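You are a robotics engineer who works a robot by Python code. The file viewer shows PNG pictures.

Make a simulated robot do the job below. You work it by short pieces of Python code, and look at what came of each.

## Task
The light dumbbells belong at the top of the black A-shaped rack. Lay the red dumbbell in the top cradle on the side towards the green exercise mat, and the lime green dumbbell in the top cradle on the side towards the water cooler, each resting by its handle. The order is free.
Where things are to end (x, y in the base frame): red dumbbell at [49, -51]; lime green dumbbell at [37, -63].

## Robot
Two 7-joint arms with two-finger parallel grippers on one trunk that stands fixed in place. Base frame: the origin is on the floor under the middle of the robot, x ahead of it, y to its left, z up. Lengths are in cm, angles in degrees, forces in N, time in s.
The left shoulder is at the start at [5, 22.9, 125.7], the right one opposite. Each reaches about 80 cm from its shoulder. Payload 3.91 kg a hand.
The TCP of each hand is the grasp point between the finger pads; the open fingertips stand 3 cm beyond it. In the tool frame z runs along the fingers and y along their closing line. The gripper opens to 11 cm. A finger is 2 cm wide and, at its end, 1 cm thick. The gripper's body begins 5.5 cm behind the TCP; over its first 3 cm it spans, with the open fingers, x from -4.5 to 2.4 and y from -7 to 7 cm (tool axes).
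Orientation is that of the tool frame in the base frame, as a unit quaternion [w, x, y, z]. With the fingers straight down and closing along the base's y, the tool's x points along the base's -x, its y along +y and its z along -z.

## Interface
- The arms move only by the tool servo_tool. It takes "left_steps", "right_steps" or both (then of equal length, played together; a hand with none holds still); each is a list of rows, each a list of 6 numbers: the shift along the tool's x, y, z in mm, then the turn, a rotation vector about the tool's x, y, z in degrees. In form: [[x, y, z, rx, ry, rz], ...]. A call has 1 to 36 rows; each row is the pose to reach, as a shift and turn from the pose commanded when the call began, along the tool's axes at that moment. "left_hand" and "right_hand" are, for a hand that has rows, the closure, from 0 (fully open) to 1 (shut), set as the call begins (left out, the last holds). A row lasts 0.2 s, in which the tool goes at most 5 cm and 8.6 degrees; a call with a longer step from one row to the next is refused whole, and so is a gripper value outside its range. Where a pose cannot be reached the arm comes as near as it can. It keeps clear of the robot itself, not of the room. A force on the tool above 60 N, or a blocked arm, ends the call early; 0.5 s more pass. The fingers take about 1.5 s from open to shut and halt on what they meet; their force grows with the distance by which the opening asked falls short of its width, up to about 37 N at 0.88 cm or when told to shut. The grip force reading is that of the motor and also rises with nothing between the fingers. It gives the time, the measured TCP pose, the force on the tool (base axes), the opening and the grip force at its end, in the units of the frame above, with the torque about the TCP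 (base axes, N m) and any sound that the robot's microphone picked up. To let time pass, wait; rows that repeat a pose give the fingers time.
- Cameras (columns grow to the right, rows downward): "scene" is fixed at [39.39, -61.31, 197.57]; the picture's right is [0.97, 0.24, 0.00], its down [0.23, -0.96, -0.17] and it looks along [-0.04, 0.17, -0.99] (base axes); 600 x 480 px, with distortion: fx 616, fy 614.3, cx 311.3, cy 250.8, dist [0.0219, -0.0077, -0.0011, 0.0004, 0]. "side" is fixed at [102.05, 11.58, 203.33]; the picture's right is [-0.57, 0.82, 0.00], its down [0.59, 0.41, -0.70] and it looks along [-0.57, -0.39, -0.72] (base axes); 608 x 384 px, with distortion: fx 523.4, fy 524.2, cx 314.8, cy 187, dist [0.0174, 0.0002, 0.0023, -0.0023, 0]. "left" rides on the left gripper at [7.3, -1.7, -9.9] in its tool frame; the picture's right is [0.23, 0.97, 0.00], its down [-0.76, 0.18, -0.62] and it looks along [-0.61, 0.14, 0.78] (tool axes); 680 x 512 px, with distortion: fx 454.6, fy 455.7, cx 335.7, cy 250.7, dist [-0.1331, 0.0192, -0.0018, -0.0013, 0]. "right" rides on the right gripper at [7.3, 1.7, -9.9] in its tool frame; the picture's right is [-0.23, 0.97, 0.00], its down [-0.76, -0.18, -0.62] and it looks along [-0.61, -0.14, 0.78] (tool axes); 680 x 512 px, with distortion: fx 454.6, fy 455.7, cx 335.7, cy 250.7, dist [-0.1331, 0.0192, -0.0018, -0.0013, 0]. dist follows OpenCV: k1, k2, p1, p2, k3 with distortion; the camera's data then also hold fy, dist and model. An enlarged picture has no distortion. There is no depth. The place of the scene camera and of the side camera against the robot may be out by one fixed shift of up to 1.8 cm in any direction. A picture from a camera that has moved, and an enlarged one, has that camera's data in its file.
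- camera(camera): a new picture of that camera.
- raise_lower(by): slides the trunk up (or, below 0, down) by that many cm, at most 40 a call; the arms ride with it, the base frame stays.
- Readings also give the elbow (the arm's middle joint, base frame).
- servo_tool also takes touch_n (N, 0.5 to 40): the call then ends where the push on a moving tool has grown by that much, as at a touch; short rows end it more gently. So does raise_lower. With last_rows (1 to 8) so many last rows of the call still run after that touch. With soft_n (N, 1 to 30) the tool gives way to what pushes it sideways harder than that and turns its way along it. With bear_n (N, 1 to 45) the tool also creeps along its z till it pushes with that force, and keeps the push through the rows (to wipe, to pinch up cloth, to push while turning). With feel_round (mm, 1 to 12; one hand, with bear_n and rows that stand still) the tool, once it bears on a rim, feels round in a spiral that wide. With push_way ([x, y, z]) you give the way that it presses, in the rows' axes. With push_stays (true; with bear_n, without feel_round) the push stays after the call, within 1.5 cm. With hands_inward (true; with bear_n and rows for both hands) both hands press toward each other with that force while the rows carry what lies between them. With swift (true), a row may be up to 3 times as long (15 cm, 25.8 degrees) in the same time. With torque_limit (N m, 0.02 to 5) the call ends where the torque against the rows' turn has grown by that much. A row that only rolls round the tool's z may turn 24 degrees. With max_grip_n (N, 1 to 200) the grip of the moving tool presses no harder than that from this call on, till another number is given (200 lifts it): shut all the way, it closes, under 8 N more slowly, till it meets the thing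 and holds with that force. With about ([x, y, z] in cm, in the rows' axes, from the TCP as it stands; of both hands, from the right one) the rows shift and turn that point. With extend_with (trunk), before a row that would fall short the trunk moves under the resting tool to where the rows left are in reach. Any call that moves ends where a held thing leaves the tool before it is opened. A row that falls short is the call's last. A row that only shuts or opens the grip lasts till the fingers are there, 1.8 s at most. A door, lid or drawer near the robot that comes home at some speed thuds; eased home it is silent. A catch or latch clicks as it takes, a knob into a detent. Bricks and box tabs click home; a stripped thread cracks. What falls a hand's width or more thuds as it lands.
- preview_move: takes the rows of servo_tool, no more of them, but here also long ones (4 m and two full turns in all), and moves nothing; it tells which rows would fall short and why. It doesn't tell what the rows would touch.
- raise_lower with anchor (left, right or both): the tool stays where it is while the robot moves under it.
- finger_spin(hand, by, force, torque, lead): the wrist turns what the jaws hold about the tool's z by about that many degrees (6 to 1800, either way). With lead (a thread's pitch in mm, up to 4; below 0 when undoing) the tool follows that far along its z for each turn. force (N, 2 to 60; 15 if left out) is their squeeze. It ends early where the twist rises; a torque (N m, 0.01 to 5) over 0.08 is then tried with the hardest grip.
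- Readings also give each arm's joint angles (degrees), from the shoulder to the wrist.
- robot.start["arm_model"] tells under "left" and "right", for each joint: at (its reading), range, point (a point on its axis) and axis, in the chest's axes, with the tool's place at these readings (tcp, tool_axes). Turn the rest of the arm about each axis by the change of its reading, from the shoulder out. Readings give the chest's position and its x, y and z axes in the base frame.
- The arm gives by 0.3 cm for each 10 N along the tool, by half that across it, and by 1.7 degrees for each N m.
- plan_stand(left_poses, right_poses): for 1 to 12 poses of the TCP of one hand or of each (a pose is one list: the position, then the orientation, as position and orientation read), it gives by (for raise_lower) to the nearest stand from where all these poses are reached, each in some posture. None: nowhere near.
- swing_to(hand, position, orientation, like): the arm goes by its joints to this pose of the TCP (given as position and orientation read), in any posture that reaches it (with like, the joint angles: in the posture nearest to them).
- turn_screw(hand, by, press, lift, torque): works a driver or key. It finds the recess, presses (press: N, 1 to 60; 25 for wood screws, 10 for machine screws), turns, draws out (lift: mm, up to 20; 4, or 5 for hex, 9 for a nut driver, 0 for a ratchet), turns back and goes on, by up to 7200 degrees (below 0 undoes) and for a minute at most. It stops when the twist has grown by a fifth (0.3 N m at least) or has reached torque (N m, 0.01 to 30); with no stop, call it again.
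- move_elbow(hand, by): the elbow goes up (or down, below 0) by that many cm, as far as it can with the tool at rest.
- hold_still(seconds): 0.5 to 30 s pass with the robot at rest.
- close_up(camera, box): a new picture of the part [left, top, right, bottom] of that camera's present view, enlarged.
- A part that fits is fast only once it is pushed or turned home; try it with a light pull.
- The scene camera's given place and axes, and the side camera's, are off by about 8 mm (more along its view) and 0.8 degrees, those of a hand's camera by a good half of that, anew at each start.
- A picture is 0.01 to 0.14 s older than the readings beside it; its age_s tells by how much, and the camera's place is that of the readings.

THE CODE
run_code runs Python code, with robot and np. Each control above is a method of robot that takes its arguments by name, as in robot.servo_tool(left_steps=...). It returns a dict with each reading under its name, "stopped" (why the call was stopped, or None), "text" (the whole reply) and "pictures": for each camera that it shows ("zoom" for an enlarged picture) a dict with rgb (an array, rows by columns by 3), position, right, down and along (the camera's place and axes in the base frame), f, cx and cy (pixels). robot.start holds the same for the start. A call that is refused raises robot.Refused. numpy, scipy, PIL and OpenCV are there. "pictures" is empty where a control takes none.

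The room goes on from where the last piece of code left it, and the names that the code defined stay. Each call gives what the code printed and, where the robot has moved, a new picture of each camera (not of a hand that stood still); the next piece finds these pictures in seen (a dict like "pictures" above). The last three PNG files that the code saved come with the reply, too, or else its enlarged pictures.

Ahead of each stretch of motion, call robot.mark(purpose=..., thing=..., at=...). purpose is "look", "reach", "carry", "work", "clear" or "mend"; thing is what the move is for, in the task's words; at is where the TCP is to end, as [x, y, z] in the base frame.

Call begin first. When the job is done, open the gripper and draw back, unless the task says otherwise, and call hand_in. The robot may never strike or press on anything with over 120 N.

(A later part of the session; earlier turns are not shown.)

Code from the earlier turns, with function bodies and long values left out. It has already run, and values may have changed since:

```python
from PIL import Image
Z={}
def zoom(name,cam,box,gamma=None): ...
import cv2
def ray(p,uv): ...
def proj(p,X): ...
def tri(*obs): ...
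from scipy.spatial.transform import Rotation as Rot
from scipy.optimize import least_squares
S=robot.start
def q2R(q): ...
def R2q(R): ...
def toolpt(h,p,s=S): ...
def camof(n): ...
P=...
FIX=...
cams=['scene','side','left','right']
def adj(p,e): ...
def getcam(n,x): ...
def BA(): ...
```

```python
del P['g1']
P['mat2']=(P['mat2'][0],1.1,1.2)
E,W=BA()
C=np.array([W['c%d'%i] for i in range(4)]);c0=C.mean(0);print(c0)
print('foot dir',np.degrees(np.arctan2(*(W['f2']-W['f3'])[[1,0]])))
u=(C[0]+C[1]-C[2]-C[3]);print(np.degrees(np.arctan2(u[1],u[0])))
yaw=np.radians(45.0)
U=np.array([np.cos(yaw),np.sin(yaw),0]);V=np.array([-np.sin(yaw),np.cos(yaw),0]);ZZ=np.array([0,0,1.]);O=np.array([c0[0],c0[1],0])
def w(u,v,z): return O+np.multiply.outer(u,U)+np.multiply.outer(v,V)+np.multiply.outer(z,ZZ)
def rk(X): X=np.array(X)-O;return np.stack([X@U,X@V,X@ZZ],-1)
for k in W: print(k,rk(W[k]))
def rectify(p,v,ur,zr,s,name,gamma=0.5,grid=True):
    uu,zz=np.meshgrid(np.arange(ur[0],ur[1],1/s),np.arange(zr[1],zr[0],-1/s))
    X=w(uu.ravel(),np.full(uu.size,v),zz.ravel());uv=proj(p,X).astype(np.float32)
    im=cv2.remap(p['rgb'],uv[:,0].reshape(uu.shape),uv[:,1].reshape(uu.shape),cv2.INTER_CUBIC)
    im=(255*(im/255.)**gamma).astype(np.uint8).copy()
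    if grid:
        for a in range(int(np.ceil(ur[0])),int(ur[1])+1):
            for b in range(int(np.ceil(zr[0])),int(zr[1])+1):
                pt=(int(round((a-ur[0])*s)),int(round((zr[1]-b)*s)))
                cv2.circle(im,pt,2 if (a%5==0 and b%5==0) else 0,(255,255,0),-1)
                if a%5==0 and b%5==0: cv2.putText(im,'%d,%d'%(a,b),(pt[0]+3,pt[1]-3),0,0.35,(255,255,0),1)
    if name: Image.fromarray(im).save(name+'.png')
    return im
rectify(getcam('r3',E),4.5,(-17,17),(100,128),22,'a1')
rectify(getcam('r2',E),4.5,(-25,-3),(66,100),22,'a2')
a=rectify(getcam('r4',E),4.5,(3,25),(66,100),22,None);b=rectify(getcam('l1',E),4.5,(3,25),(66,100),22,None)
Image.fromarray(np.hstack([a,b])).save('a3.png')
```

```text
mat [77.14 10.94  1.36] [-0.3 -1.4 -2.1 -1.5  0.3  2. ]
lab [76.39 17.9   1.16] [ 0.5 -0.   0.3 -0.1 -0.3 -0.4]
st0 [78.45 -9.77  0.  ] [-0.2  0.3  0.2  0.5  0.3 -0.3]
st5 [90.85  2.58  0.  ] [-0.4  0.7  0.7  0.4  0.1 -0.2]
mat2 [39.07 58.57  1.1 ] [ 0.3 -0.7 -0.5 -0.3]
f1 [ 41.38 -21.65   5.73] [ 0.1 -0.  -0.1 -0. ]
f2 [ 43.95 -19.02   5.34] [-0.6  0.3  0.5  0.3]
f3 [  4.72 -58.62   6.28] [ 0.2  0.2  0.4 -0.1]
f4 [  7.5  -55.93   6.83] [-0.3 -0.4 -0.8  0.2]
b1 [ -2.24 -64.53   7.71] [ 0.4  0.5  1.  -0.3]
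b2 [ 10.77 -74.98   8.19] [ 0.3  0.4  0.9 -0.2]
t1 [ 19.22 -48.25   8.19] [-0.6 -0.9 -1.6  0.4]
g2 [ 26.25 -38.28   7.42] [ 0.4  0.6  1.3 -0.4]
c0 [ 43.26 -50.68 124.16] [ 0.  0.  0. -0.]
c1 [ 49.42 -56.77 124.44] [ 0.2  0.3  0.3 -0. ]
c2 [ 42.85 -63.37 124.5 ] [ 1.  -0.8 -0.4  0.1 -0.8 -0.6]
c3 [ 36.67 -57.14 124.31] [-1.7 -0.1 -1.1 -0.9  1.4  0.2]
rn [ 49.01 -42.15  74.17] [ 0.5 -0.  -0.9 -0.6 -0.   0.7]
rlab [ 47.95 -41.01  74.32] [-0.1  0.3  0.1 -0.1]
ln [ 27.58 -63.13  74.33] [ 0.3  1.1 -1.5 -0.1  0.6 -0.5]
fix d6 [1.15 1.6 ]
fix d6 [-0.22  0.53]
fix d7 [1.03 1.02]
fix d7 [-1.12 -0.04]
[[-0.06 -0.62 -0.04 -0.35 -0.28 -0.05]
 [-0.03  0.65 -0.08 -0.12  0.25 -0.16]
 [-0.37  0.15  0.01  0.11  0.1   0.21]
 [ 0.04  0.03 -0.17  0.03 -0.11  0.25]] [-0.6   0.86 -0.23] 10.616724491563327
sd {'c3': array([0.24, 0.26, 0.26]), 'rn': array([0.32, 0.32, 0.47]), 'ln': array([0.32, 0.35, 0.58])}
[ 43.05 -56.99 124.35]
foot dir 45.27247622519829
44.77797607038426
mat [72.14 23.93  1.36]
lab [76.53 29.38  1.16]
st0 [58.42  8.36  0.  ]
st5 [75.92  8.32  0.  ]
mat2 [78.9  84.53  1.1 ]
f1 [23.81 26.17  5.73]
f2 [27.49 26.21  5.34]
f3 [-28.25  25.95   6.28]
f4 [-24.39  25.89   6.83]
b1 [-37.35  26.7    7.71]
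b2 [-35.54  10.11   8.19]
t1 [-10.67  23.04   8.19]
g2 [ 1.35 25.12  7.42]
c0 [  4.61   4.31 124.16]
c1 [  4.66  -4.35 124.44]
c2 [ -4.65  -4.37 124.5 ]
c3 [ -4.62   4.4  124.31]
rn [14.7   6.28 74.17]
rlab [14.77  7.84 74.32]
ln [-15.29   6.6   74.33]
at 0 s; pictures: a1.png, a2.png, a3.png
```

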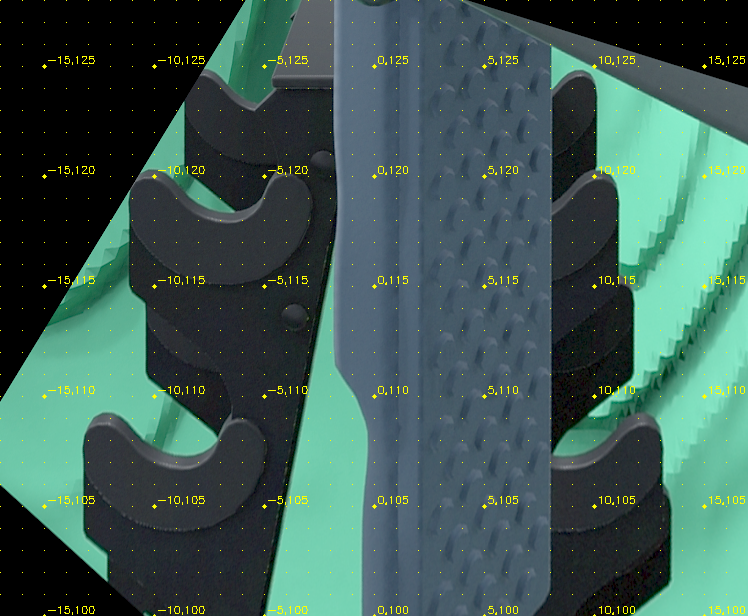

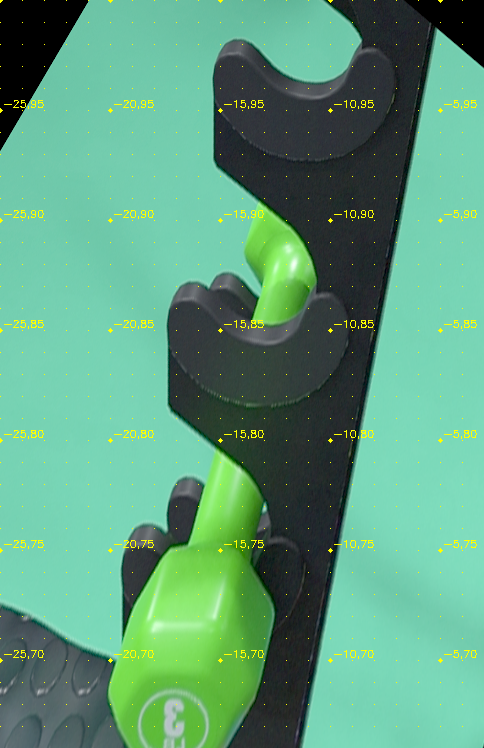

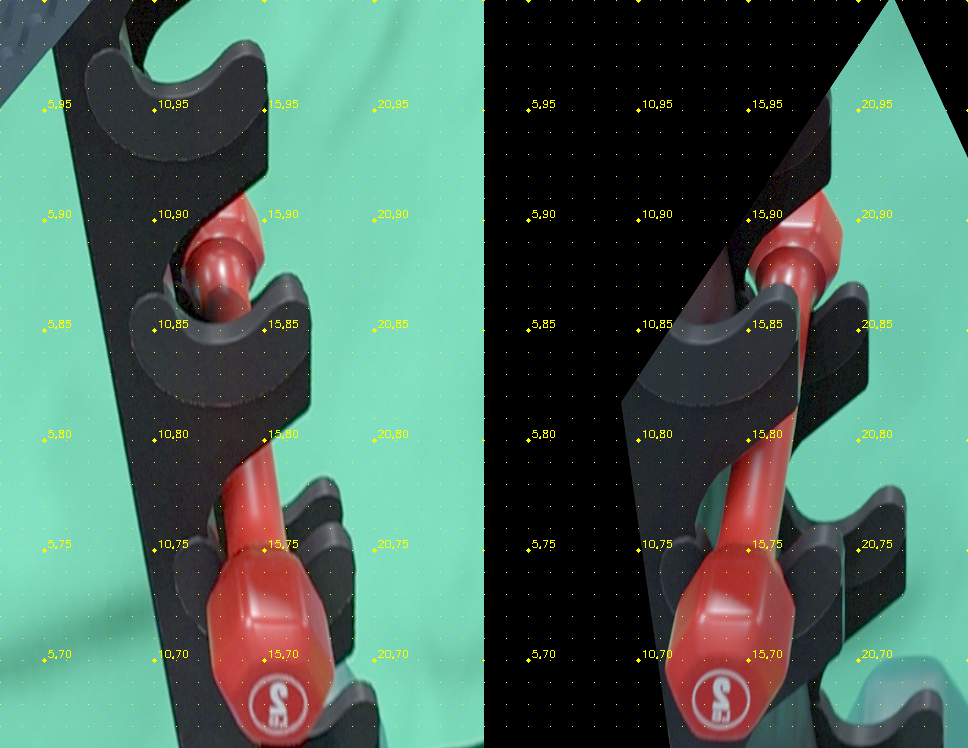

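```python
AM=S['arm_model']['right'];q0=np.array(AM['at']);RG=np.array(AM['range']);PT=np.array(AM['point']);AX=np.array(AM['axis']);AX/=np.linalg.norm(AX,axis=1)[:,None]
def fk(q,cz):
    R=np.eye(3);t=np.zeros(3);pts=[]
    Rs=Rot.from_rotvec(AX*np.radians(np.array(q)-q0)[:,None]).as_matrix()
    for i in range(7):
        pts.append(R@PT[i]+t);t=R@(PT[i]-Rs[i]@PT[i])+t;R=R@Rs[i]
    ch=np.array([-0.07,0.03,cz])
    return R@np.array(AM['tcp'])+t+ch,R@np.array(AM['tool_axes']).T,np.array(pts)+ch
def ik(p,R,cz,qi,reg=1e-3):
    def f(q):
        a,b,_=fk(q,cz);return np.r_[a-p,Rot.from_matrix(b@R.T).as_rotvec()*30,reg*(q-qi)]
    s=least_squares(f,np.clip(qi,RG[:,0]+1.1,RG[:,1]-1.1),bounds=(RG[:,0]+1,RG[:,1]-1),max_nfev=60)
    return s.x,np.linalg.norm(s.fun[:6])
def gR(side,th,psi,camfar=True):
    th,psi=np.radians([th,psi]);n=side*U*np.cos(th)+ZZ*np.sin(th)
    z=-(n*np.cos(psi)+V*np.sin(psi));x=-V*np.cos(psi)+n*np.sin(psi)
    if not camfar:x=-x
    return np.array([x,np.cross(z,x),z]).T
rng=np.random.default_rng(0)
R0=q2R(S['right_orientation'])
for nm,side,hu,psi in [('lime',-1,-15.2,18),('red',1,14.8,25)]:
  for cf in (True,False):
    R=gR(side,12,psi,cf);p=w(hu+side*6,-0.3,75.6)-1.2*R[:,2]
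    print(nm,cf,p,'turn from start',np.degrees(Rot.from_matrix(R@R0.T).magnitude()))
    sols=[]
    for k in range(14):
        qi=rng.uniform(RG[:,0],RG[:,1]);qi[0]=80;qi[1]=30;qi[3]=30
        q,e=ik(p,R,85.7,qi)
        if e<0.05: sols.append(q)
    for q in sorted(sols,key=lambda q:(q[5]>0,q[2])): print('   ',q.round(0),fk(q,85.7)[2][3].round(0))
```

```text
lime True [ 27.22 -72.72  75.84] turn from start 134.75064434237413
    [ 59. 101. -97.  39.  22.  91. -22.] [  1. -54.  88.]
    [ 58. 101. -96.  39.  22.  91. -22.] [  1. -54.  88.]
    [-22.  69.  67.  39. -56.  99.   3.] [  2. -52.  77.]
    [-17.  68.  68.  39. -62. 101.   4.] [  3. -52.  76.]
    [  4.  65.  74.  39. -87. 110.   7.] [  6. -52.  74.]
    [  7.  65.  75.  39. -91. 111.   7.] [  7. -52.  74.]
    [  14.   64.   78.   39. -100.  114.    7.] [  8. -52.  74.]
    [  14.   64.   78.   39. -100.  114.    7.] [  8. -52.  74.]
    [  14.   64.   78.   39. -100.  114.    7.] [  8. -52.  74.]
lime False [ 27.22 -72.72  75.84] turn from start 95.63791838815148
    [   8.   64.   76.   39.   87. -111.    7.] [  7. -52.  74.]
    [  14.   64.   78.   39.   80. -114.    7.] [  8. -52.  74.]
    [  14.   64.   78.   39.   80. -114.    7.] [  8. -52.  74.]
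    [ 124.   71.  115.   39.  -80. -114.  -35.] [ 12. -53.  90.]
    [  91.  103. -109.   39.    2.   89.  165.] [ -0. -54.  85.]
    [  68.  102. -101.   39.   16.   90.  160.] [  1. -54.  87.]
red True [ 58.36 -41.39  75.83] turn from start 161.062483099174
    [  81.  -13.   80.   29. -158.  -93. -171.] [ 35. -18.  81.]
    [  96.   -7.  146.   29.  140.  -96. -155.] [ 36. -20.  87.]
    [  95.   10. -141.   29. -111.  113.   30.] [ 36. -27.  87.]
    [ 69.   1.  -1.  30. 100. 110.  -1.] [ 35. -23.  77.]
    [ 77. -12.  60.  30.  41.  96.   5.] [ 35. -18.  80.]
    [ 96.  -8. 144.  30. -38.  95.  25.] [ 36. -20.  87.]
    [ 96.  -7. 146.  30. -40.  96.  25.] [ 36. -20.  87.]
red False [ 58.36 -41.39  75.83] turn from start 82.2815642674733
    [  96.    9. -146.   30.   73. -112.   30.] [ 36. -27.  87.]
    [  95.   11. -137.   30.   65. -114.   29.] [ 36. -27.  87.]
    [  70.    5.  -16.   30.  -65. -114.    1.] [ 35. -25.  77.]
    [  70.   -1.    7.   29.  -88. -108.   -1.] [ 35. -23.  77.]
    [  73.   -9.   41.   29. -121. -100.    2.] [ 35. -19.  78.]
    [ 92. -11. 122.  29. 163. -93.  19.] [ 36. -18.  85.]
    [ 94. -10. 134.  29. 151. -94.  22.] [ 36. -19.  86.]
    [  96.   -8.  143.   30.  -37.   95. -156.] [ 36. -20.  87.]
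at 0 s; pictures: none, as the robot has not moved
```

```python
def rect2(p,fn,ar,br,s,name=None,gamma=0.6):
    aa,bb=np.meshgrid(np.arange(ar[0],ar[1],1/s),np.arange(br[1],br[0],-1/s))
    uv=proj(p,fn(aa.ravel(),bb.ravel())).astype(np.float32)
    im=cv2.remap(p['rgb'],uv[:,0].reshape(aa.shape),uv[:,1].reshape(aa.shape),cv2.INTER_CUBIC)
    im=(255*(im/255.)**gamma).astype(np.uint8).copy()
    for a in range(int(np.ceil(ar[0])),int(ar[1])+1):
        for b in range(int(np.ceil(br[0])),int(br[1])+1):
            pt=(int(round((a-ar[0])*s)),int(round((br[1]-b)*s)))
            cv2.circle(im,pt,2 if (a%5==0 and b%5==0) else 1,(0,0,255),-1)
            if a%5==0 and b%5==0: cv2.putText(im,'%d,%d'%(a,b),(pt[0]+3,pt[1]-3),0,0.4,(255,255,0),1)
    if name: Image.fromarray(im).save(name+'.png')
    return im
a=rect2(getcam('s2',E),lambda a,b:w(a,b,0*a+74.6),(-22,-8),(-10,10),36)
b=rect2(getcam('s3',E),lambda a,b:w(a,b,0*a+74.4),(8,22),(-10,10),36)
Image.fromarray(np.hstack([a,b])).save('a1.png')
rect2(getcam('d4',E),lambda a,b:w(14.8-0.86*b,a,74.35+0.5*b),(-10,10),(-7,7),40,'a2')
rect2(getcam('s1',E),lambda a,b:w(a,b,0*a+119.3),(-13,13),(-7,7),36,'a3')
for nm,side,hu,psi,cf in [('lime',-1,-15.2,18,True),('red',1,14.8,25,False)]:
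    R=gR(side,12,psi,cf)
    ps=[list(w(hu+side*du,-0.2,74.5+dz)-1.2*R[:,2])+R2q(R) for du,dz in [(0,0),(6,1.2),(5.3,6.5)]]
    print(robot.plan_stand(right_poses=[[float(a) for a in p] for p in ps])['text'])
```

```text
by: None
by: None
at 0 s; pictures: scene, side, a1.png, a2.png, a3.png
```

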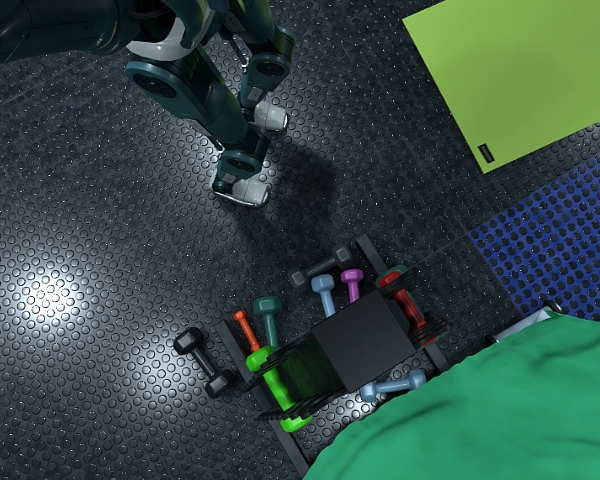

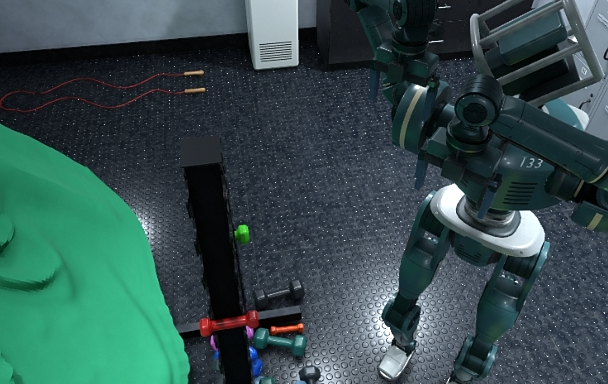

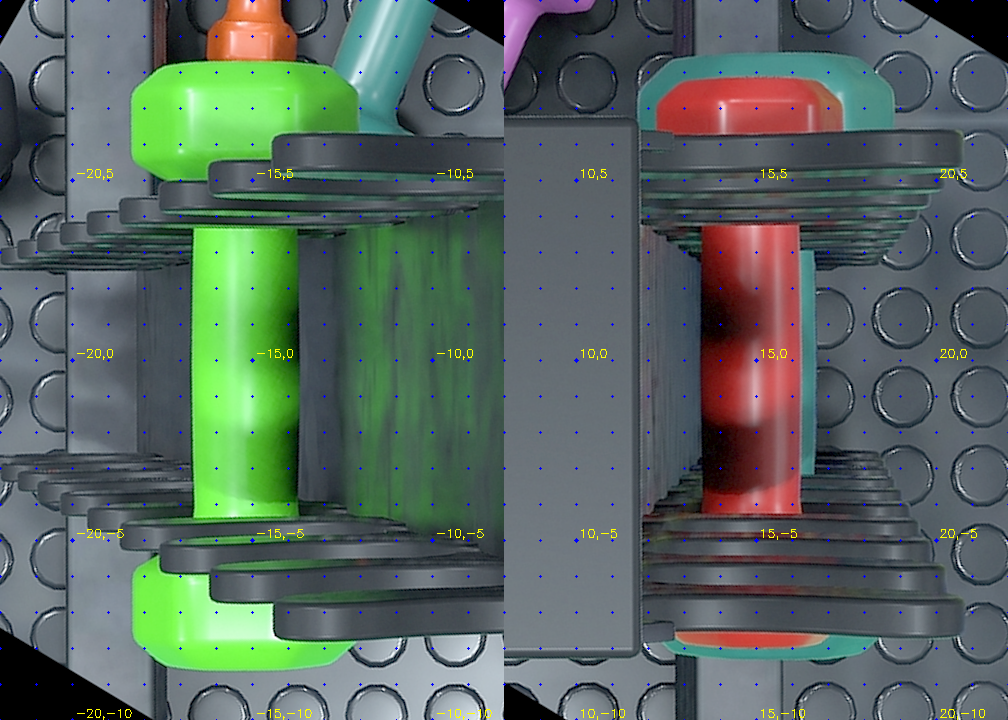

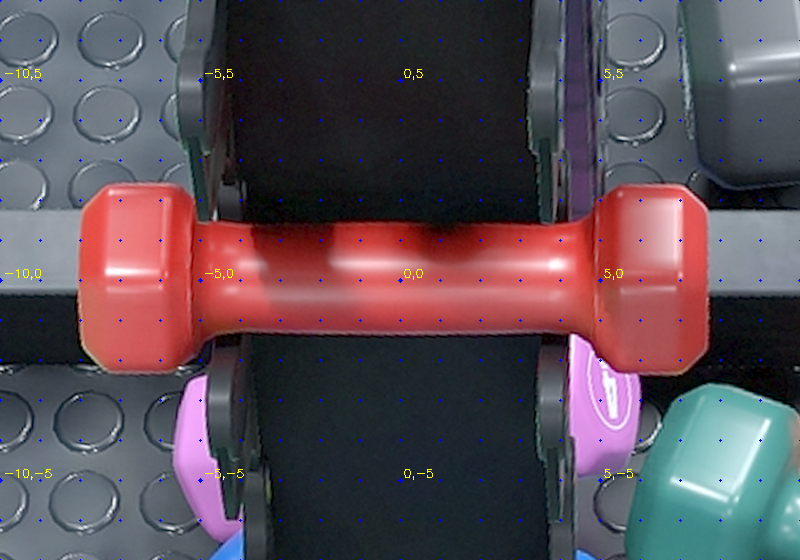

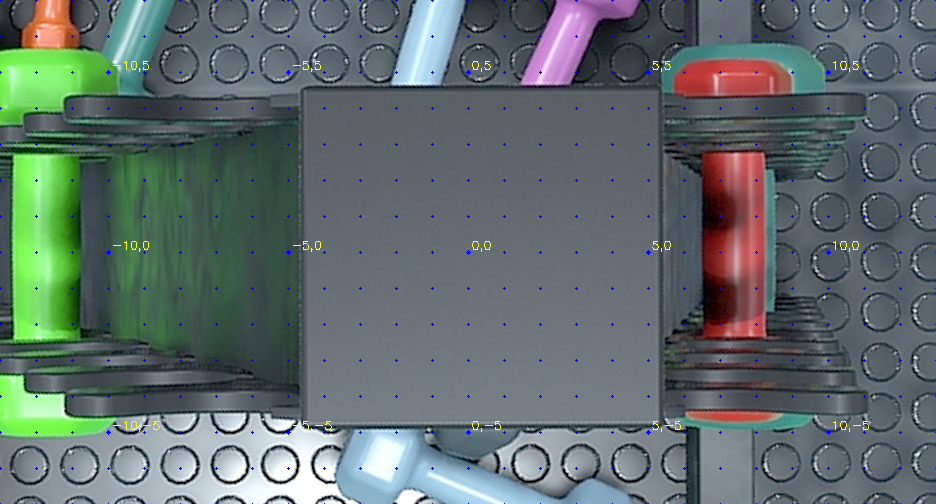

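```python
def ps_(poses): 
    return robot.plan_stand(right_poses=[[float(a) for a in list(p)+R2q(R)] for p,R in poses])['by']
import time
t=time.time()
for nm,side,hu,cf in [('lime',-1,-15.2,True),('red',1,14.85,False)]:
  for th,psi in [(12,18),(12,25),(25,25),(12,35)]:
    R=gR(side,th,psi,cf);o=[]
    for du,dz in [(0,0),(5.3,6.5)]:
        p=w(hu+side*du,-0.2,74.5+dz)-1.2*R[:,2]
        wr=p-19*R[:,2]
        o.append((ps_([(p,R)]),round(float(np.linalg.norm(wr[:2]-[4.93,-22.87])),1)))
    print(nm,th,psi,o,round(time.time()-t))
```

```text
lime 12 18 [(-40.0, 54.8), (-40.0, 58.0)] 0
lime 12 25 [(-40.0, 52.4), (-40.0, 55.6)] 0
lime 25 25 [(-40.0, 51.6), (-30.0, 54.8)] 1
lime 12 35 [(-40.0, 48.9), (-40.0, 52.2)] 1
red 12 18 [(None, 58.0), (None, 61.4)] 1
red 12 25 [(-40.0, 55.6), (None, 59.2)] 1
red 25 25 [(-40.0, 54.8), (None, 58.2)] 1
red 12 35 [(-40.0, 52.2), (-40.0, 55.8)] 2
at 0 s; pictures: scene, side
```

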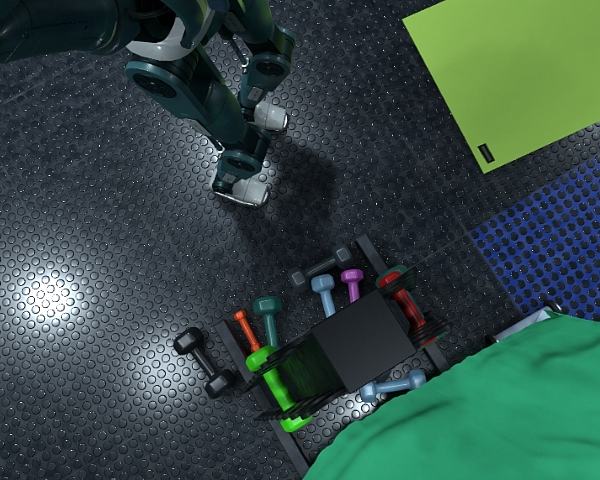

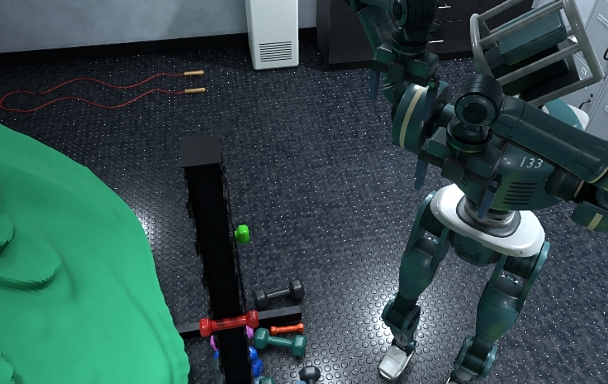

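```python
from scipy.interpolate import PchipInterpolator, CubicSpline
from scipy.spatial.transform import Slerp
cmd_p=np.array(S['right_position']);cmd_R=q2R(S['right_orientation'])
def rows(poses):
    return [[float(a) for a in np.r_[cmd_R.T@(p-cmd_p)*10,np.degrees(Rot.from_matrix(cmd_R.T@R).as_rotvec())]] for p,R in poses]
def prev(poses):
    r=robot.preview_move(right_steps=rows(poses));print(r['text']);return r
def slerp(Ra,Rb,t): return Slerp([0,1],Rot.from_matrix([Ra,Rb]))(float(np.clip(t,0,1))).as_matrix()
def hp(R,u,v,z,b=1.2): return (w(u,v,z)-b*R[:,2],R)
RL=gR(-1,12,20,True);RR=gR(1,12,25,False)
seq=[(w(-8,30,133),slerp(cmd_R,RL,.35)),(w(-20,14,122),slerp(cmd_R,RL,.75)),hp(RL,-21.3,-0.2,115.8),hp(RL,-15.2,-.2,114.5),hp(RL,-20.5,-.2,121),hp(RL,-12,-.2,125),hp(RL,-7,-.2,119.3),hp(RL,-16,-.2,121)]
prev(seq)
seq2=seq+[(w(-13,14,122),slerp(RL,RR,.25)),(w(0,17,122),slerp(RL,RR,.5)),(w(15,14,120),slerp(RL,RR,.75)),hp(RR,20.8,-.2,115.6),hp(RR,14.85,-.2,114.4),hp(RR,20.1,-.2,121),hp(RR,12,-.2,125),hp(RR,7,-.2,119.2)]
prev(seq2)
```

```text
right hand would fall short: row 1, 2, 3, 4, 5, 6, 7, 8 (row 1: joint 6, 7 at its end (1 is at the shoulder); short by 4.3 cm and 9.0 degrees; another posture of the arm reaches the last pose; with extend_with the robot looks for a place from which the rows are in reach)
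right hand would fall short: row 1, 2, 3, 4, 5, 6, 7, 8, 9, 10, 11, 12, 13, 14, 15, 16 (row 1: joint 6, 7 at its end (1 is at the shoulder); short by 4.3 cm and 9.0 degrees; another posture of the arm reaches the last pose; with extend_with the robot looks for a place from which the rows are in reach)
at 0 s; pictures: scene, side
```

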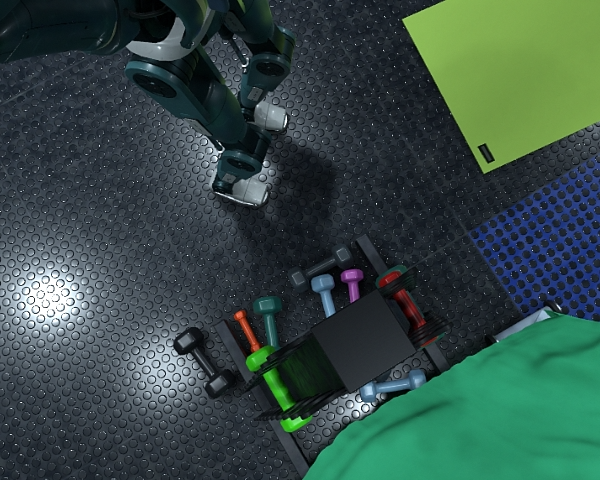

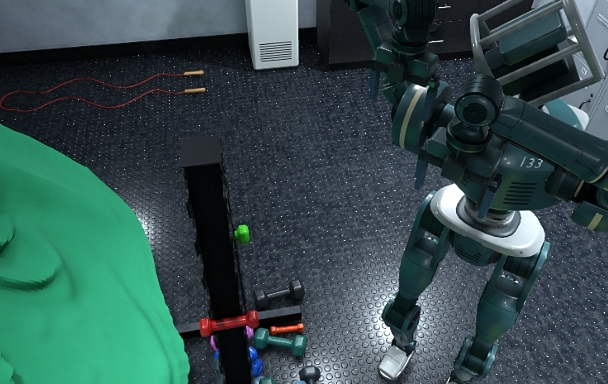

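```python
pL=hp(RL,-21.3,-0.2,115.8)
for qi in ([-22,69,67,39,-56,99,3],[-22,85,42,39,-20,95,-10],[0,85,30,39,-20,95,-10]):
    qL,e=ik(*pL,125.73,np.array(qi,float));print(qL,e)
qL,e=ik(*pL,125.73,np.array([-10,72,55,39,-56,99,3.]));print(qL,e)
pp=None
for t in np.linspace(0,1,11):
    p,R,pts=fk(q0+(qL-q0)*t,125.73)
    print(round(t,1),p,rk(p),'z',R[:,2]@np.array([U,V,ZZ]).T,'elbow',pts[3], None if pp is None else (round(np.linalg.norm(p-pp[0]),1),round(np.degrees(Rot.from_matrix(R@pp[1].T).magnitude()),1)));pp=(p,R)
path1=[fk(q0+(qL-q0)*t,125.73)[:2] for t in np.linspace(0,1,9)[1:]]
seq=path1+[hp(RL,-15.2,-.2,114.5),hp(RL,-20.5,-.2,121),hp(RL,-12,-.2,125),hp(RL,-7,-.2,119.3),hp(RL,-16,-.2,121)]
prev(seq)
seq2=seq+[(w(-13,14,122),slerp(RL,RR,.25)),(w(0,17,122),slerp(RL,RR,.5)),(w(15,14,120),slerp(RL,RR,.75)),hp(RR,20.8,-.2,115.6),hp(RR,14.85,-.2,114.4),hp(RR,20.1,-.2,121),hp(RR,12,-.2,125),hp(RR,7,-.2,119.2)]
r=prev(seq2);print(r.keys())
```

```text
[-24.14  66.37  70.23  43.67 -57.55  96.38   5.38] 7.327641375072383e-05
[-43.99  69.24  68.2   43.67 -37.54  90.3   -0.19] 0.00033987763002429926
[-35.26  67.98  68.77  43.67 -46.13  92.65   2.44] 0.00043870351884187954
[-20.23  65.81  70.93  43.67 -61.69  97.88   6.26] 0.00015308045013053584
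0.0 [ 19.44 -21.2  139.96] [  8.61  42.   139.96] z [ 0.  0. -1.] elbow [  0.4  -42.43 149.43] None
0.1 [ 22.35 -22.96 143.03] [  9.43  38.7  143.03] z [ 0.19  0.05 -0.98] elbow [  2.26 -45.27 147.08] (np.float64(4.6), np.float64(18.3))
0.2 [ 25.23 -25.97 145.72] [  9.33  34.54 145.72] z [ 0.38  0.11 -0.92] elbow [  3.86 -47.77 144.27] (np.float64(5.0), np.float64(19.9))
0.3 [ 28.01 -30.3  147.63] [  8.24  29.51 147.63] z [ 0.55  0.15 -0.82] elbow [  5.13 -49.88 141.07] (np.float64(5.5), np.float64(21.5))
0.4 [ 30.56 -35.85 148.32] [  6.12  23.78 148.32] z [ 0.69  0.16 -0.7 ] elbow [  6.   -51.57 137.55] (np.float64(6.1), np.float64(22.9))
0.5 [ 32.68 -42.37 147.43] [  3.    17.67 147.43] z [ 0.81  0.14 -0.57] elbow [  6.44 -52.83 133.8 ] (np.float64(6.9), np.float64(24.2))
0.6 [ 34.08 -49.47 144.7 ] [ -1.03  11.66 144.7 ] z [ 0.89  0.09 -0.44] elbow [  6.42 -53.61 129.93] (np.float64(7.7), np.float64(25.3))
0.7 [ 34.47 -56.64 140.02] [ -5.82   6.31 140.02] z [ 0.94  0.   -0.33] elbow [  5.92 -53.91 126.04] (np.float64(8.6), np.float64(26.2))
0.8 [ 33.56 -63.3  133.46] [-11.17   2.25 133.46] z [ 0.96 -0.1  -0.25] elbow [  4.96 -53.73 122.22] (np.float64(9.4), np.float64(26.9))
0.9 [ 31.12 -68.83 125.31] [-16.81   0.06 125.31] z [ 0.95 -0.22 -0.2 ] elbow [  3.55 -53.06 118.57] (np.float64(10.1), np.float64(27.5))
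1.0 [ 27.06 -72.68 116.03] [-22.4    0.21 116.03] z [ 0.92 -0.34 -0.2 ] elbow [  1.74 -51.92 115.21] (np.float64(10.8), np.float64(27.9))
right hand would fall short: row 7 (row 7: joint 6 at its end (1 is at the shoulder); short by 11.1 cm and 295.0 degrees; another posture of the arm reaches the last pose; with extend_with the robot looks for a place from which the rows are in reach)
right hand would fall short: row 7, 14, 15, 16, 17, 18, 19, 20, 21 (row 7: joint 6 at its end (1 is at the shoulder); short by 11.1 cm and 295.0 degrees; another posture of the arm reaches the last pose; with extend_with the robot looks for a place from which the rows are in reach)
dict_keys(['stopped', 'text', 'right hand would fall short', 'pictures'])
at 0 s; pictures: scene, side
```

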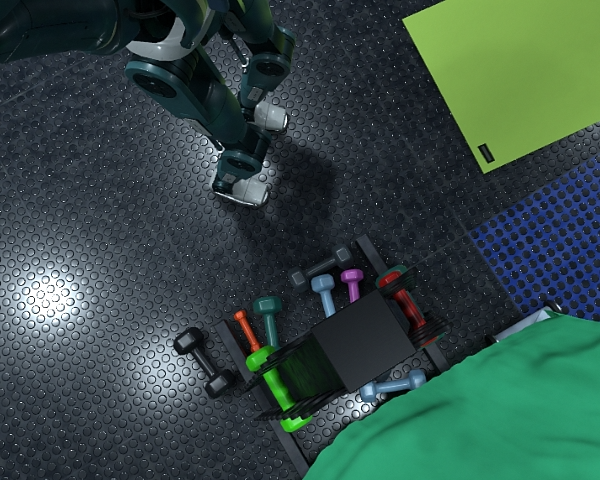

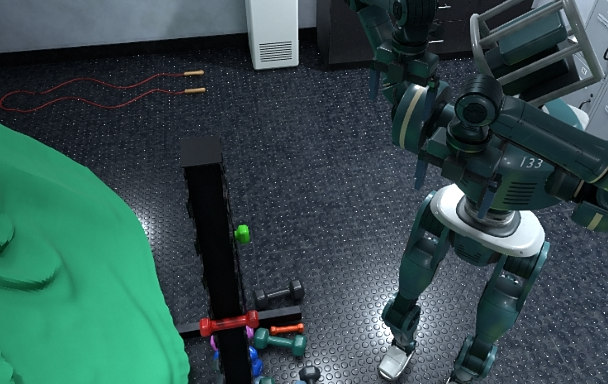

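```python
def rows(poses):
    out=[];last=np.zeros(3)
    for p,R in poses:
        rv=Rot.from_matrix(cmd_R.T@R).as_rotvec();a=np.linalg.norm(rv)
        if a>1e-6:
            c=[rv/a*(a+2*np.pi*k) for k in(-2,-1,0,1)];rv=min(c,key=lambda x:np.linalg.norm(x-last))
        last=rv;out.append([float(x) for x in np.r_[cmd_R.T@(p-cmd_p)*10,np.degrees(rv)]])
    return out
prev(seq);prev(seq2)
qa,e=ik(*seq[-1],125.73,qL);print(qa,e)
def jpath(qs,n,cz=125.73):
    cs=CubicSpline(np.linspace(0,1,len(qs)),np.array(qs),bc_type='natural')
    return [fk(cs(t),cz) for t in np.linspace(0,1,n+1)[1:]]
for cf,qi in [(False,[73,-9,41,29,-121,-100,2]),(True,[77,-12,60,30,41,96,5])]:
    R=gR(1,12,25,cf)
    qb,e=ik(*hp(R,20.8,-.2,115.6),125.73,np.array(qi,float));print(qb,e)
    qm=(qa+qb)/2;qm[3]=105;qm[0]-=10
    jp=jpath([qa,qm,qb],12)
    for p,RRR,pts in jp: print('   ',rk(p),rk(pts[5]))
    s3=seq+[a[:2] for a in jp]+[hp(R,14.85,-.2,114.4),hp(R,20.1,-.2,121),hp(R,12,-.2,125),hp(R,7,-.2,119.2)]
    try: prev(s3)
    except Exception as ex: print(ex)
```

```text
every row is in reach
right hand would fall short: row 15, 16, 17, 18, 19, 20, 21 (row 15: joint 4 at its end (1 is at the shoulder); short by 8.1 cm and 47.0 degrees; another posture of the arm reaches the last pose; with extend_with the robot looks for a place from which the rows are in reach)
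[-20.31  63.79  71.5   61.11 -61.48  90.47  19.95] 0.0001388782183995296
[  72.77   -8.98   40.74   30.15 -121.28  -99.42    1.32] 1.969006178502493e-05
    [-14.44  -1.93 122.97] [-30.62   7.93 124.47]
    [-12.3   -2.84 126.18] [-26.53   9.57 124.14]
    [-11.37  -2.49 130.18] [-22.7   11.36 123.78]
    [-12.22  -1.25 133.82] [-19.32  12.82 123.21]
    [-14.8    0.04 135.7 ] [-16.37  13.38 122.27]
    [-18.17   0.33 134.53] [-13.49  12.53 120.74]
    [-20.34  -1.07 129.83] [ -9.86  10.06 118.54]
    [-18.92  -3.61 122.82] [ -4.36   6.55 116.07]
    [-12.67  -6.02 115.99] [  3.84   3.2  114.2 ]
    [ -2.24  -6.83 111.86] [ 14.69   1.53 113.89]
    [ 10.15  -4.87 111.87] [ 27.     3.01 115.74]
    [ 21.86   0.31 115.83] [ 38.71   8.34 119.41]
every row is in reach
[ 76.56 -12.08  59.88  30.18  40.76  95.57   4.58] 7.6342405169212e-06
    [-12.64   4.56 124.79] [-31.26   8.34 124.74]
    [ -9.27  10.03 128.07] [-27.95  10.39 124.62]
    [ -7.33  15.84 130.67] [-24.93  12.52 124.32]
    [ -6.98  21.09 132.42] [-22.35  14.24 123.61]
    [ -8.14  24.84 133.19] [-20.14  14.95 122.28]
    [-10.57  26.24 132.78] [-17.92  14.12 120.13]
    [-13.46  24.61 130.76] [-14.77  11.49 117.09]
    [-15.07  20.03 126.88] [ -9.38   7.59 113.69]
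    [-13.17  13.27 121.72] [ -0.69   3.62 111.13]
    [ -6.01   6.03 116.94] [ 11.34   1.29 110.82]
    [  6.41   0.86 114.6 ] [ 25.32   2.46 113.7 ]
    [ 21.86   0.31 115.83] [ 38.71   8.34 119.41]
every row is in reach
at 0 s; pictures: scene, side
```

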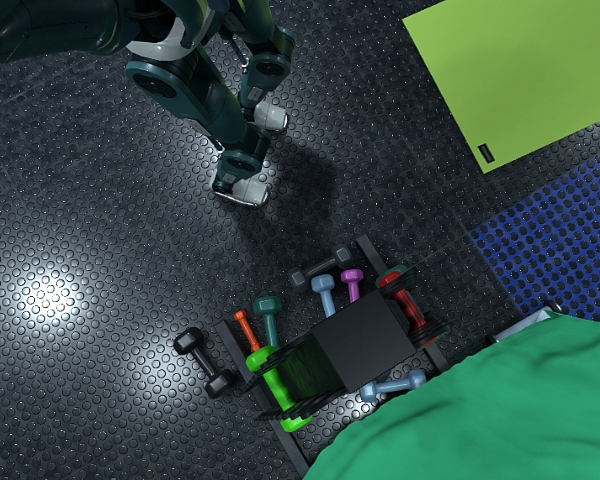

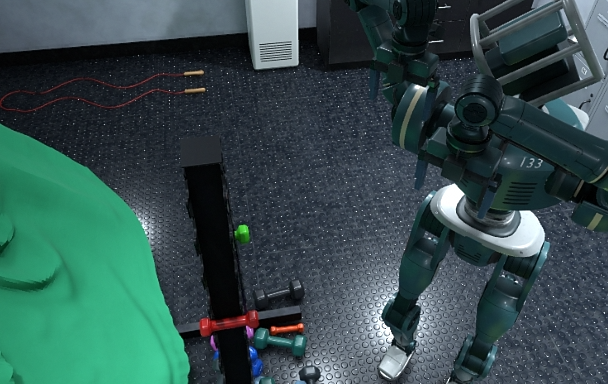

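```python
HP=np.array([[0,3.5,3,1],[0,-3.5,3,1],[0,3.5,-2,1.5],[0,-3.5,-2,1.5],[0,6,-7,2.5],[0,-6,-7,2.5],[0,5,-11,3.5],[0,-5,-11,3.5],[-3,0,-7.5,2.5],[7.5,1.7,-11,3.5],[0,0,-14,5],[0,0,-19,6.5]])
def rackd(X):
    r=rk(X);du=np.abs(r[...,0])-(11.2+(120-r[...,2])*0.18);dv=np.abs(r[...,1])-8.5;dz=r[...,2]-124.5
    d=np.stack([du,dv,dz],-1);return np.linalg.norm(np.maximum(d,0),axis=-1)+np.minimum(d.max(-1),0)
def body(p,R,pts):
    a=p+HP[:,:3]@R.T;fa=np.array([pts[3]+(pts[5]-pts[3])*t for t in(0,.25,.5,.75)])
    return np.vstack([a,fa]),np.r_[HP[:,3],[6.5,6,6,6]]
def selfd(X,cz):
    dz=cz-125.73
    lo=np.array([24,-11,133+dz]);hi=np.array([42,8,163+dz]);d=np.maximum(lo-X,X-hi);d1=np.linalg.norm(np.maximum(d,0),axis=-1)+np.minimum(d.max(-1),0)
    lo=np.array([-12,-15,60+dz]);hi=np.array([14,15,165+dz]);d=np.maximum(lo-X,X-hi);d2=np.linalg.norm(np.maximum(d,0),axis=-1)+np.minimum(d.max(-1),0)
    return np.minimum(d1,d2)
from scipy.special import comb
def bez(Q,t):
    n=len(Q)-1;t=np.atleast_1d(t)[:,None];k=np.arange(n+1);return (comb(n,k)*t**k*(1-t)**(n-k))@Q
def optpath(qa,qb,cz,init=None,clear=6,N=20,K=4):
    Q0=np.array([qa+(qb-qa)*t for t in np.linspace(0,1,K+2)[1:-1]]) if init is None else init
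    ts=np.linspace(0,1,N+1)
    def f(x):
        qs=bez(np.vstack([qa,x.reshape(K,7),qb]),ts);F=[fk(q,cz) for q in qs]
        ps=np.array([a[0] for a in F]);Rs=Rot.from_matrix([a[1] for a in F])
        r=[np.diff(ps,axis=0).ravel(),(0.35*np.degrees((Rs[1:]*Rs[:-1].inv()).as_rotvec())).ravel(),(0.15*np.diff(qs,axis=0)).ravel(),1.5*np.diff(ps,2,axis=0).ravel()]
        r.append((np.maximum(0,RG[:,0]+12-qs)+np.maximum(0,qs-RG[:,1]+12))[1:-1].ravel())
        for a in F[1:-1]:
            X,rad=body(*a);r.append(2*np.maximum(0,clear-(rackd(X)-rad)));r.append(2*np.maximum(0,5-(selfd(X,cz)-rad)))
        return np.concatenate(r)
    s=least_squares(f,Q0.ravel(),max_nfev=40);print('cost',s.cost)
    return np.vstack([qa,s.x.reshape(K,7),qb])
def sample(Q,cz,dp=3.5,da=7.8,n=None,ease=True):
    ts=np.linspace(0,1,201);F=[fk(q,cz) for q in bez(Q,ts)]
    ps=np.array([a[0] for a in F]);Rs=Rot.from_matrix([a[1] for a in F])
    c=np.maximum(np.linalg.norm(np.diff(ps,axis=0),axis=1)/dp,np.degrees((Rs[1:]*Rs[:-1].inv()).magnitude())/da);c=np.r_[0,np.cumsum(c)]
    if n is None:n=int(np.ceil(c[-1]+1.6))
    st=np.ones(n)
    if ease: st[[0,-1]]=.45;st[[1,-2]]=.8
    tt=np.interp(np.cumsum(st)/st.sum()*c[-1],c,ts)
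    return bez(Q,tt)
def show(qs,cz,k=2):
    for q in list(qs[::k])+[qs[-1]]:
        a=fk(q,cz);X,rad=body(*a);print(q.round(0),rk(a[0]).round(1),'clr',(rackd(X)-rad).min().round(1),(selfd(X,cz)-rad).min().round(1))
pL=hp(RL,-21.3,-0.3,115.8)
qL,e=ik(*pL,125.73,np.array([-10,80,45,39,-35,95,0.]));print(qL,e)
Q1=optpath(q0,qL,125.73);qs=sample(Q1,125.73);print(len(qs));show(qs,125.73)
path1=[fk(q,125.73)[:2] for q in qs];path1[-1]=pL
prev(path1)
rw=np.array(rows(path1));print(np.linalg.norm(np.diff(rw[:,3:],axis=0),axis=1))
```

```text
[-30.92  67.65  68.88  43.21 -50.2   93.99   3.4 ] 0.00026581205289769256
cost 298.6044337378534
32
[  14.  136.   42.  115.  -19.  105. -128.] [  8.5  41.5 139.8] clr 32.1 1.8
[  10.  124.   43.  114.  -19.  104. -119.] [  7.9  39.6 139.3] clr 29.6 5.1
[   6.  112.   45.  114.  -19.  103. -109.] [  7.1  37.5 138.7] clr 24.0 9.1
[  2. 100.  48. 112. -20. 103. -98.] [  6.   35.2 138.2] clr 19.5 11.5
[ -3.  90.  53. 110. -20. 103. -88.] [  4.6  32.7 137.7] clr 16.2 14.5
[ -7.  81.  58. 107. -20. 103. -78.] [  2.6  30.1 137.2] clr 13.4 17.6
[-12.  74.  64. 103. -20. 103. -68.] [  0.1  27.3 136.7] clr 11.9 20.3
[-17.  69.  70.  98. -21. 103. -59.] [ -3.   24.4 136.1] clr 11.2 23.6
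[-21.  64.  75.  93. -22. 103. -50.] [ -6.6  21.4 135.2] clr 10.1 27.5
[-25.  62.  80.  86. -24. 103. -42.] [-10.5  18.4 134.2] clr 8.6 29.6
[-28.  60.  83.  79. -27. 103. -34.] [-14.3  15.3 132.6] clr 7.7 29.3
[-30.  60.  85.  71. -32. 103. -26.] [-17.5  12.2 130.4] clr 5.5 29.2
[-31.  61.  84.  63. -37. 102. -18.] [-19.8   9.  127.6] clr 5.7 29.4
[-31.  63.  81.  56. -43. 101. -11.] [-21.3   6.  124.2] clr 6.6 29.8
[-31.  65.  77.  50. -48.  99.  -4.] [-22.    3.2 120.4] clr 6.8 30.2
[-31.  67.  71.  44. -50.  95.   2.] [-22.3   0.7 116.9] clr 6.6 30.6
[-31.  68.  69.  43. -50.  94.   3.] [-22.4   0.1 116. ] clr 6.5 30.7
every row is in reach
[6.15 7.69 7.69 7.69 7.7  7.7  7.7  7.7  7.71 7.71 7.72 7.73 7.73 7.74
 7.75 7.76 7.77 7.79 7.83 7.88 7.96 8.09 8.25 8.46 8.69 8.93 9.15 9.31
 9.35 7.39 4.07]
at 0 s; pictures: scene, side
```

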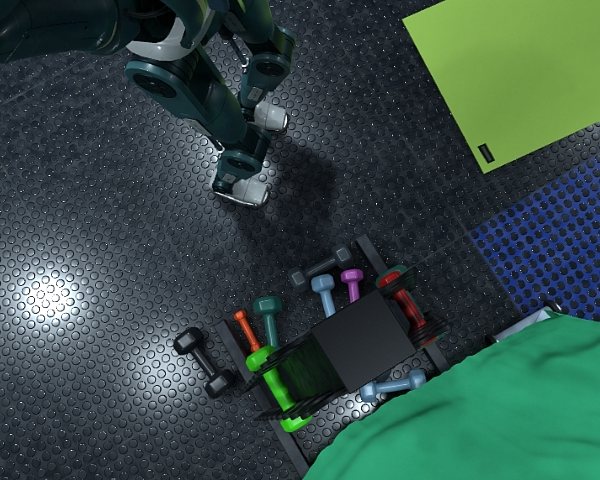

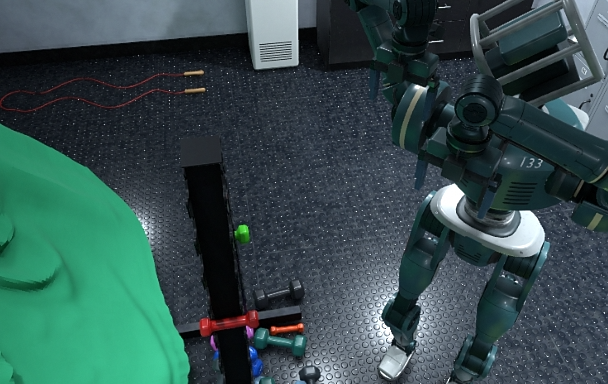

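```python
qs=sample(Q1,125.73,n=36)
path1=[fk(q,125.73)[:2] for q in qs];path1[-1]=pL
rw=np.array(rows(path1));print(np.linalg.norm(np.diff(rw[:,3:],axis=0),axis=1).max())
BR=np.array([U,V,ZZ])
def rep(r):
    global last
    last=r
    p=np.array(r['right_position']);R=q2R(r['right_orientation'])
    print('stopped',r['stopped'],'t',r['time'],'rk',rk(p),'err',BR@(p-cmd_p),'rot err',BR@np.degrees(Rot.from_matrix(R@cmd_R.T).as_rotvec()))
    print('  F',BR@np.array(r['right_contact_force']),'T',BR@np.array(r['right_torque']),'w',r['right_grip_width'],r['right_finger_force'],'q',r['right_joint angles'],'elbow',r['right_elbow'],'chest',r['chest position'])
    for l in r['text'].split('\n'):
        if 'sound' in l or 'heard' in l: print(l)
def go(poses,**kw):
    global cmd_p,cmd_R
    r=robot.servo_tool(right_steps=rows(poses),**kw)
    if r['stopped'] is None: cmd_p,cmd_R=np.array(poses[-1][0]),poses[-1][1]
    else: cmd_p,cmd_R=np.array(r['right_position']),q2R(r['right_orientation']);print(r['text'])
    rep(r);return r
def fl(p): return [round(float(a),1) for a in p]
if 'every row' in prev(path1)['text']:
    robot.mark(purpose='reach',thing='lime green dumbbell',at=fl(hp(RL,-15.2,-.3,74.5)[0]))
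    r=go(path1,right_hand=0.45)
```

```text
8.2619656939657
every row is in reach
stopped None t 7.6 rk [-22.4   -0.04 115.98] err [ 0.   -0.15 -0.05] rot err [0.   0.06 0.15]
  F [-0.    0.14  0.2 ] T [-0.04  0.02  0.01] w 6.02 0.1 q [-24.2, 67.4, 69.3, 42.1, -56.7, 96.6, 4.6] elbow [1.44, -52.32, 116.09] chest [0.13, -0.05, 125.67]
at 8 s; pictures: scene, right, side
```

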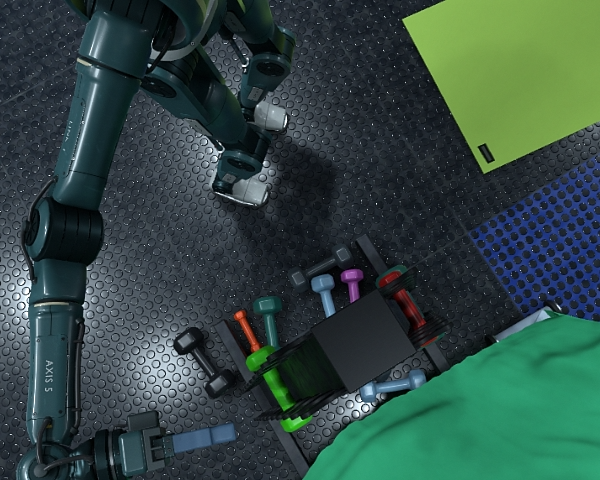

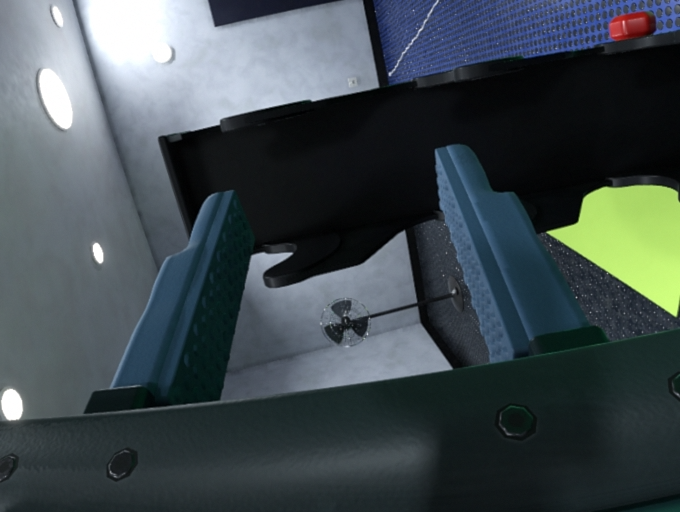

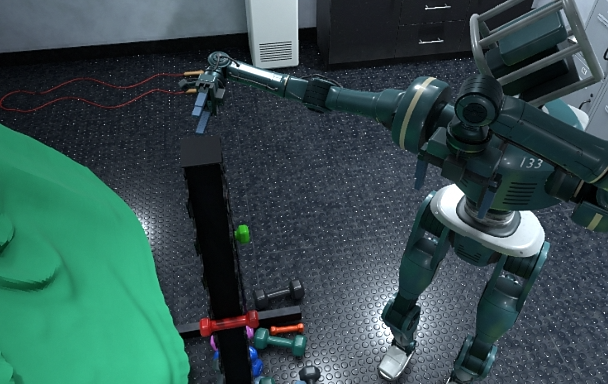

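```python
V0=-0.08
def cr(k): return 6.95+2.0*k,120.3-11.15*k
def rack_lines(sides=(-1,1),ks=range(6),vs=(-4.45,-3.8,3.8,4.45)):
    L=[]
    for s in sides:
        for k in ks:
            cu,cz=cr(k);a=np.radians(np.linspace(190,320,14))
            pr=np.vstack([np.c_[2.4*np.cos(a),2.4*np.sin(a)],[[2.7,-0.65],[3.3,-0.4],[3.9,-0.7],[4.2,-1.6],[4.2,-5.4]]])
            for v in vs: L.append(w(s*(cu+pr[:,0]),0*pr[:,0]+v+V0,cz+pr[:,1]))
    L.append(w(np.array([4.63,4.63,-4.63,-4.63,4.63]),V0+np.array([4.37,-4.37,-4.37,4.37,4.37]),np.full(5,124.35)))
    return L
def finger_lines(r):
    L=[];g=r['right_grip_width']/2
    for s in(-1,1):
        L.append(np.array([toolpt('right',p,r) for p in[(1,s*g,-4),(1,s*g,3),(-1,s*g,3),(-1,s*g,-4)]]))
        L.append(np.array([toolpt('right',p,r) for p in[(1,s*g,3),(1,s*(g+1),3),(-1,s*(g+1),3),(-1,s*g,3)]]))
    return L
def overlay(p,L,name,gamma=0.5):
    im=(255*(p['rgb']/255.)**gamma).astype(np.uint8).copy()
    for l in L:
        d=(l-p['position']);
        if np.min(d@p['along']/np.linalg.norm(d,axis=1))<0.6: continue
        uv=proj(p,l);cv2.polylines(im,[np.round(uv*16).astype(np.int32)],False,(255,255,0),1,cv2.LINE_AA,4)
    Image.fromarray(im).save(name+'.png')
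def zq(name,cam,box):
    Z[name]=robot.close_up(camera=cam,box=box)['pictures']['zoom'];return getcam(name,E)
rA=last
L=rack_lines()+finger_lines(last)
overlay(zq('s7','scene',[170,340,340,470]),rack_lines(ks=[0])+finger_lines(last),'a1')
overlay(zq('d8','side',[160,85,250,175]),rack_lines(ks=[0])+finger_lines(last),'a2')
overlay(zq('r7','right',[140,50,500,310]),rack_lines(sides=[-1])+finger_lines(last),'a3',0.4)
```

```text
at 8 s; pictures: a1.png, a2.png, a3.png
```

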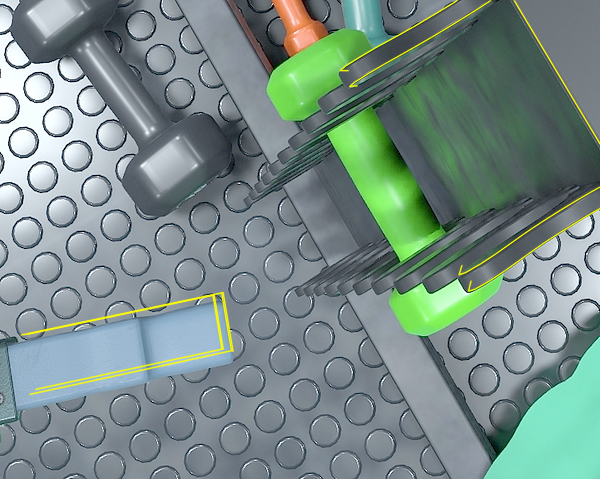

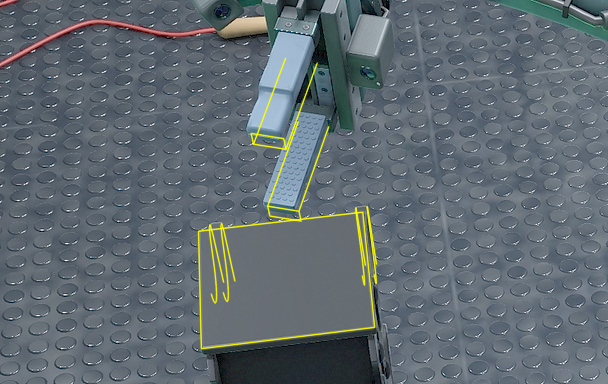

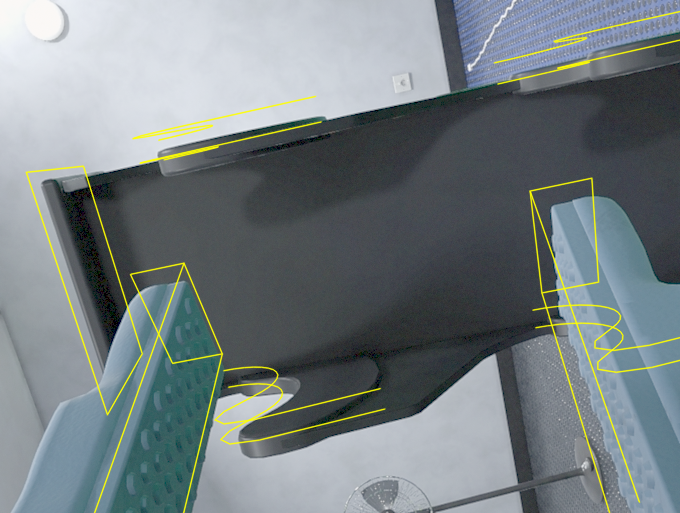

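```python
zoom('r8','right',[150,100,330,300],0.4)
zoom('s8','scene',[190,385,290,465],0.5)
zoom('d9','side',[175,100,235,160],0.5)
```

```text
r8 (513, 680, 3) {'position': array([ 21.39, -83.71, 116.71]), 'right': array([-0.24,  0.06, -0.97]), 'down': array([-0.86,  0.46,  0.24]), 'along': array([ 0.46,  0.89, -0.06]), 'f': 1132.0, 'cx': 586.4, 'cy': 387.4, 'age_s': 0.019}
s8 (479, 600, 3) {'position': array([ 39.39, -61.31, 197.57]), 'right': array([0.97, 0.24, 0.  ]), 'down': array([ 0.23, -0.96, -0.17]), 'along': array([-0.04,  0.17, -0.99]), 'f': 3684.2, 'cx': 726.1, 'cy': -804.4, 'age_s': 0.101}
d9 (384, 608, 3) {'position': array([102.05,  11.58, 203.33]), 'right': array([-0.57,  0.82,  0.  ]), 'down': array([ 0.59,  0.41, -0.7 ]), 'along': array([-0.57, -0.39, -0.72]), 'f': 3358.2, 'cx': 1006.8, 'cy': 557.1, 'age_s': 0.058}
at 8 s; pictures: r8.png, s8.png, d9.png
```

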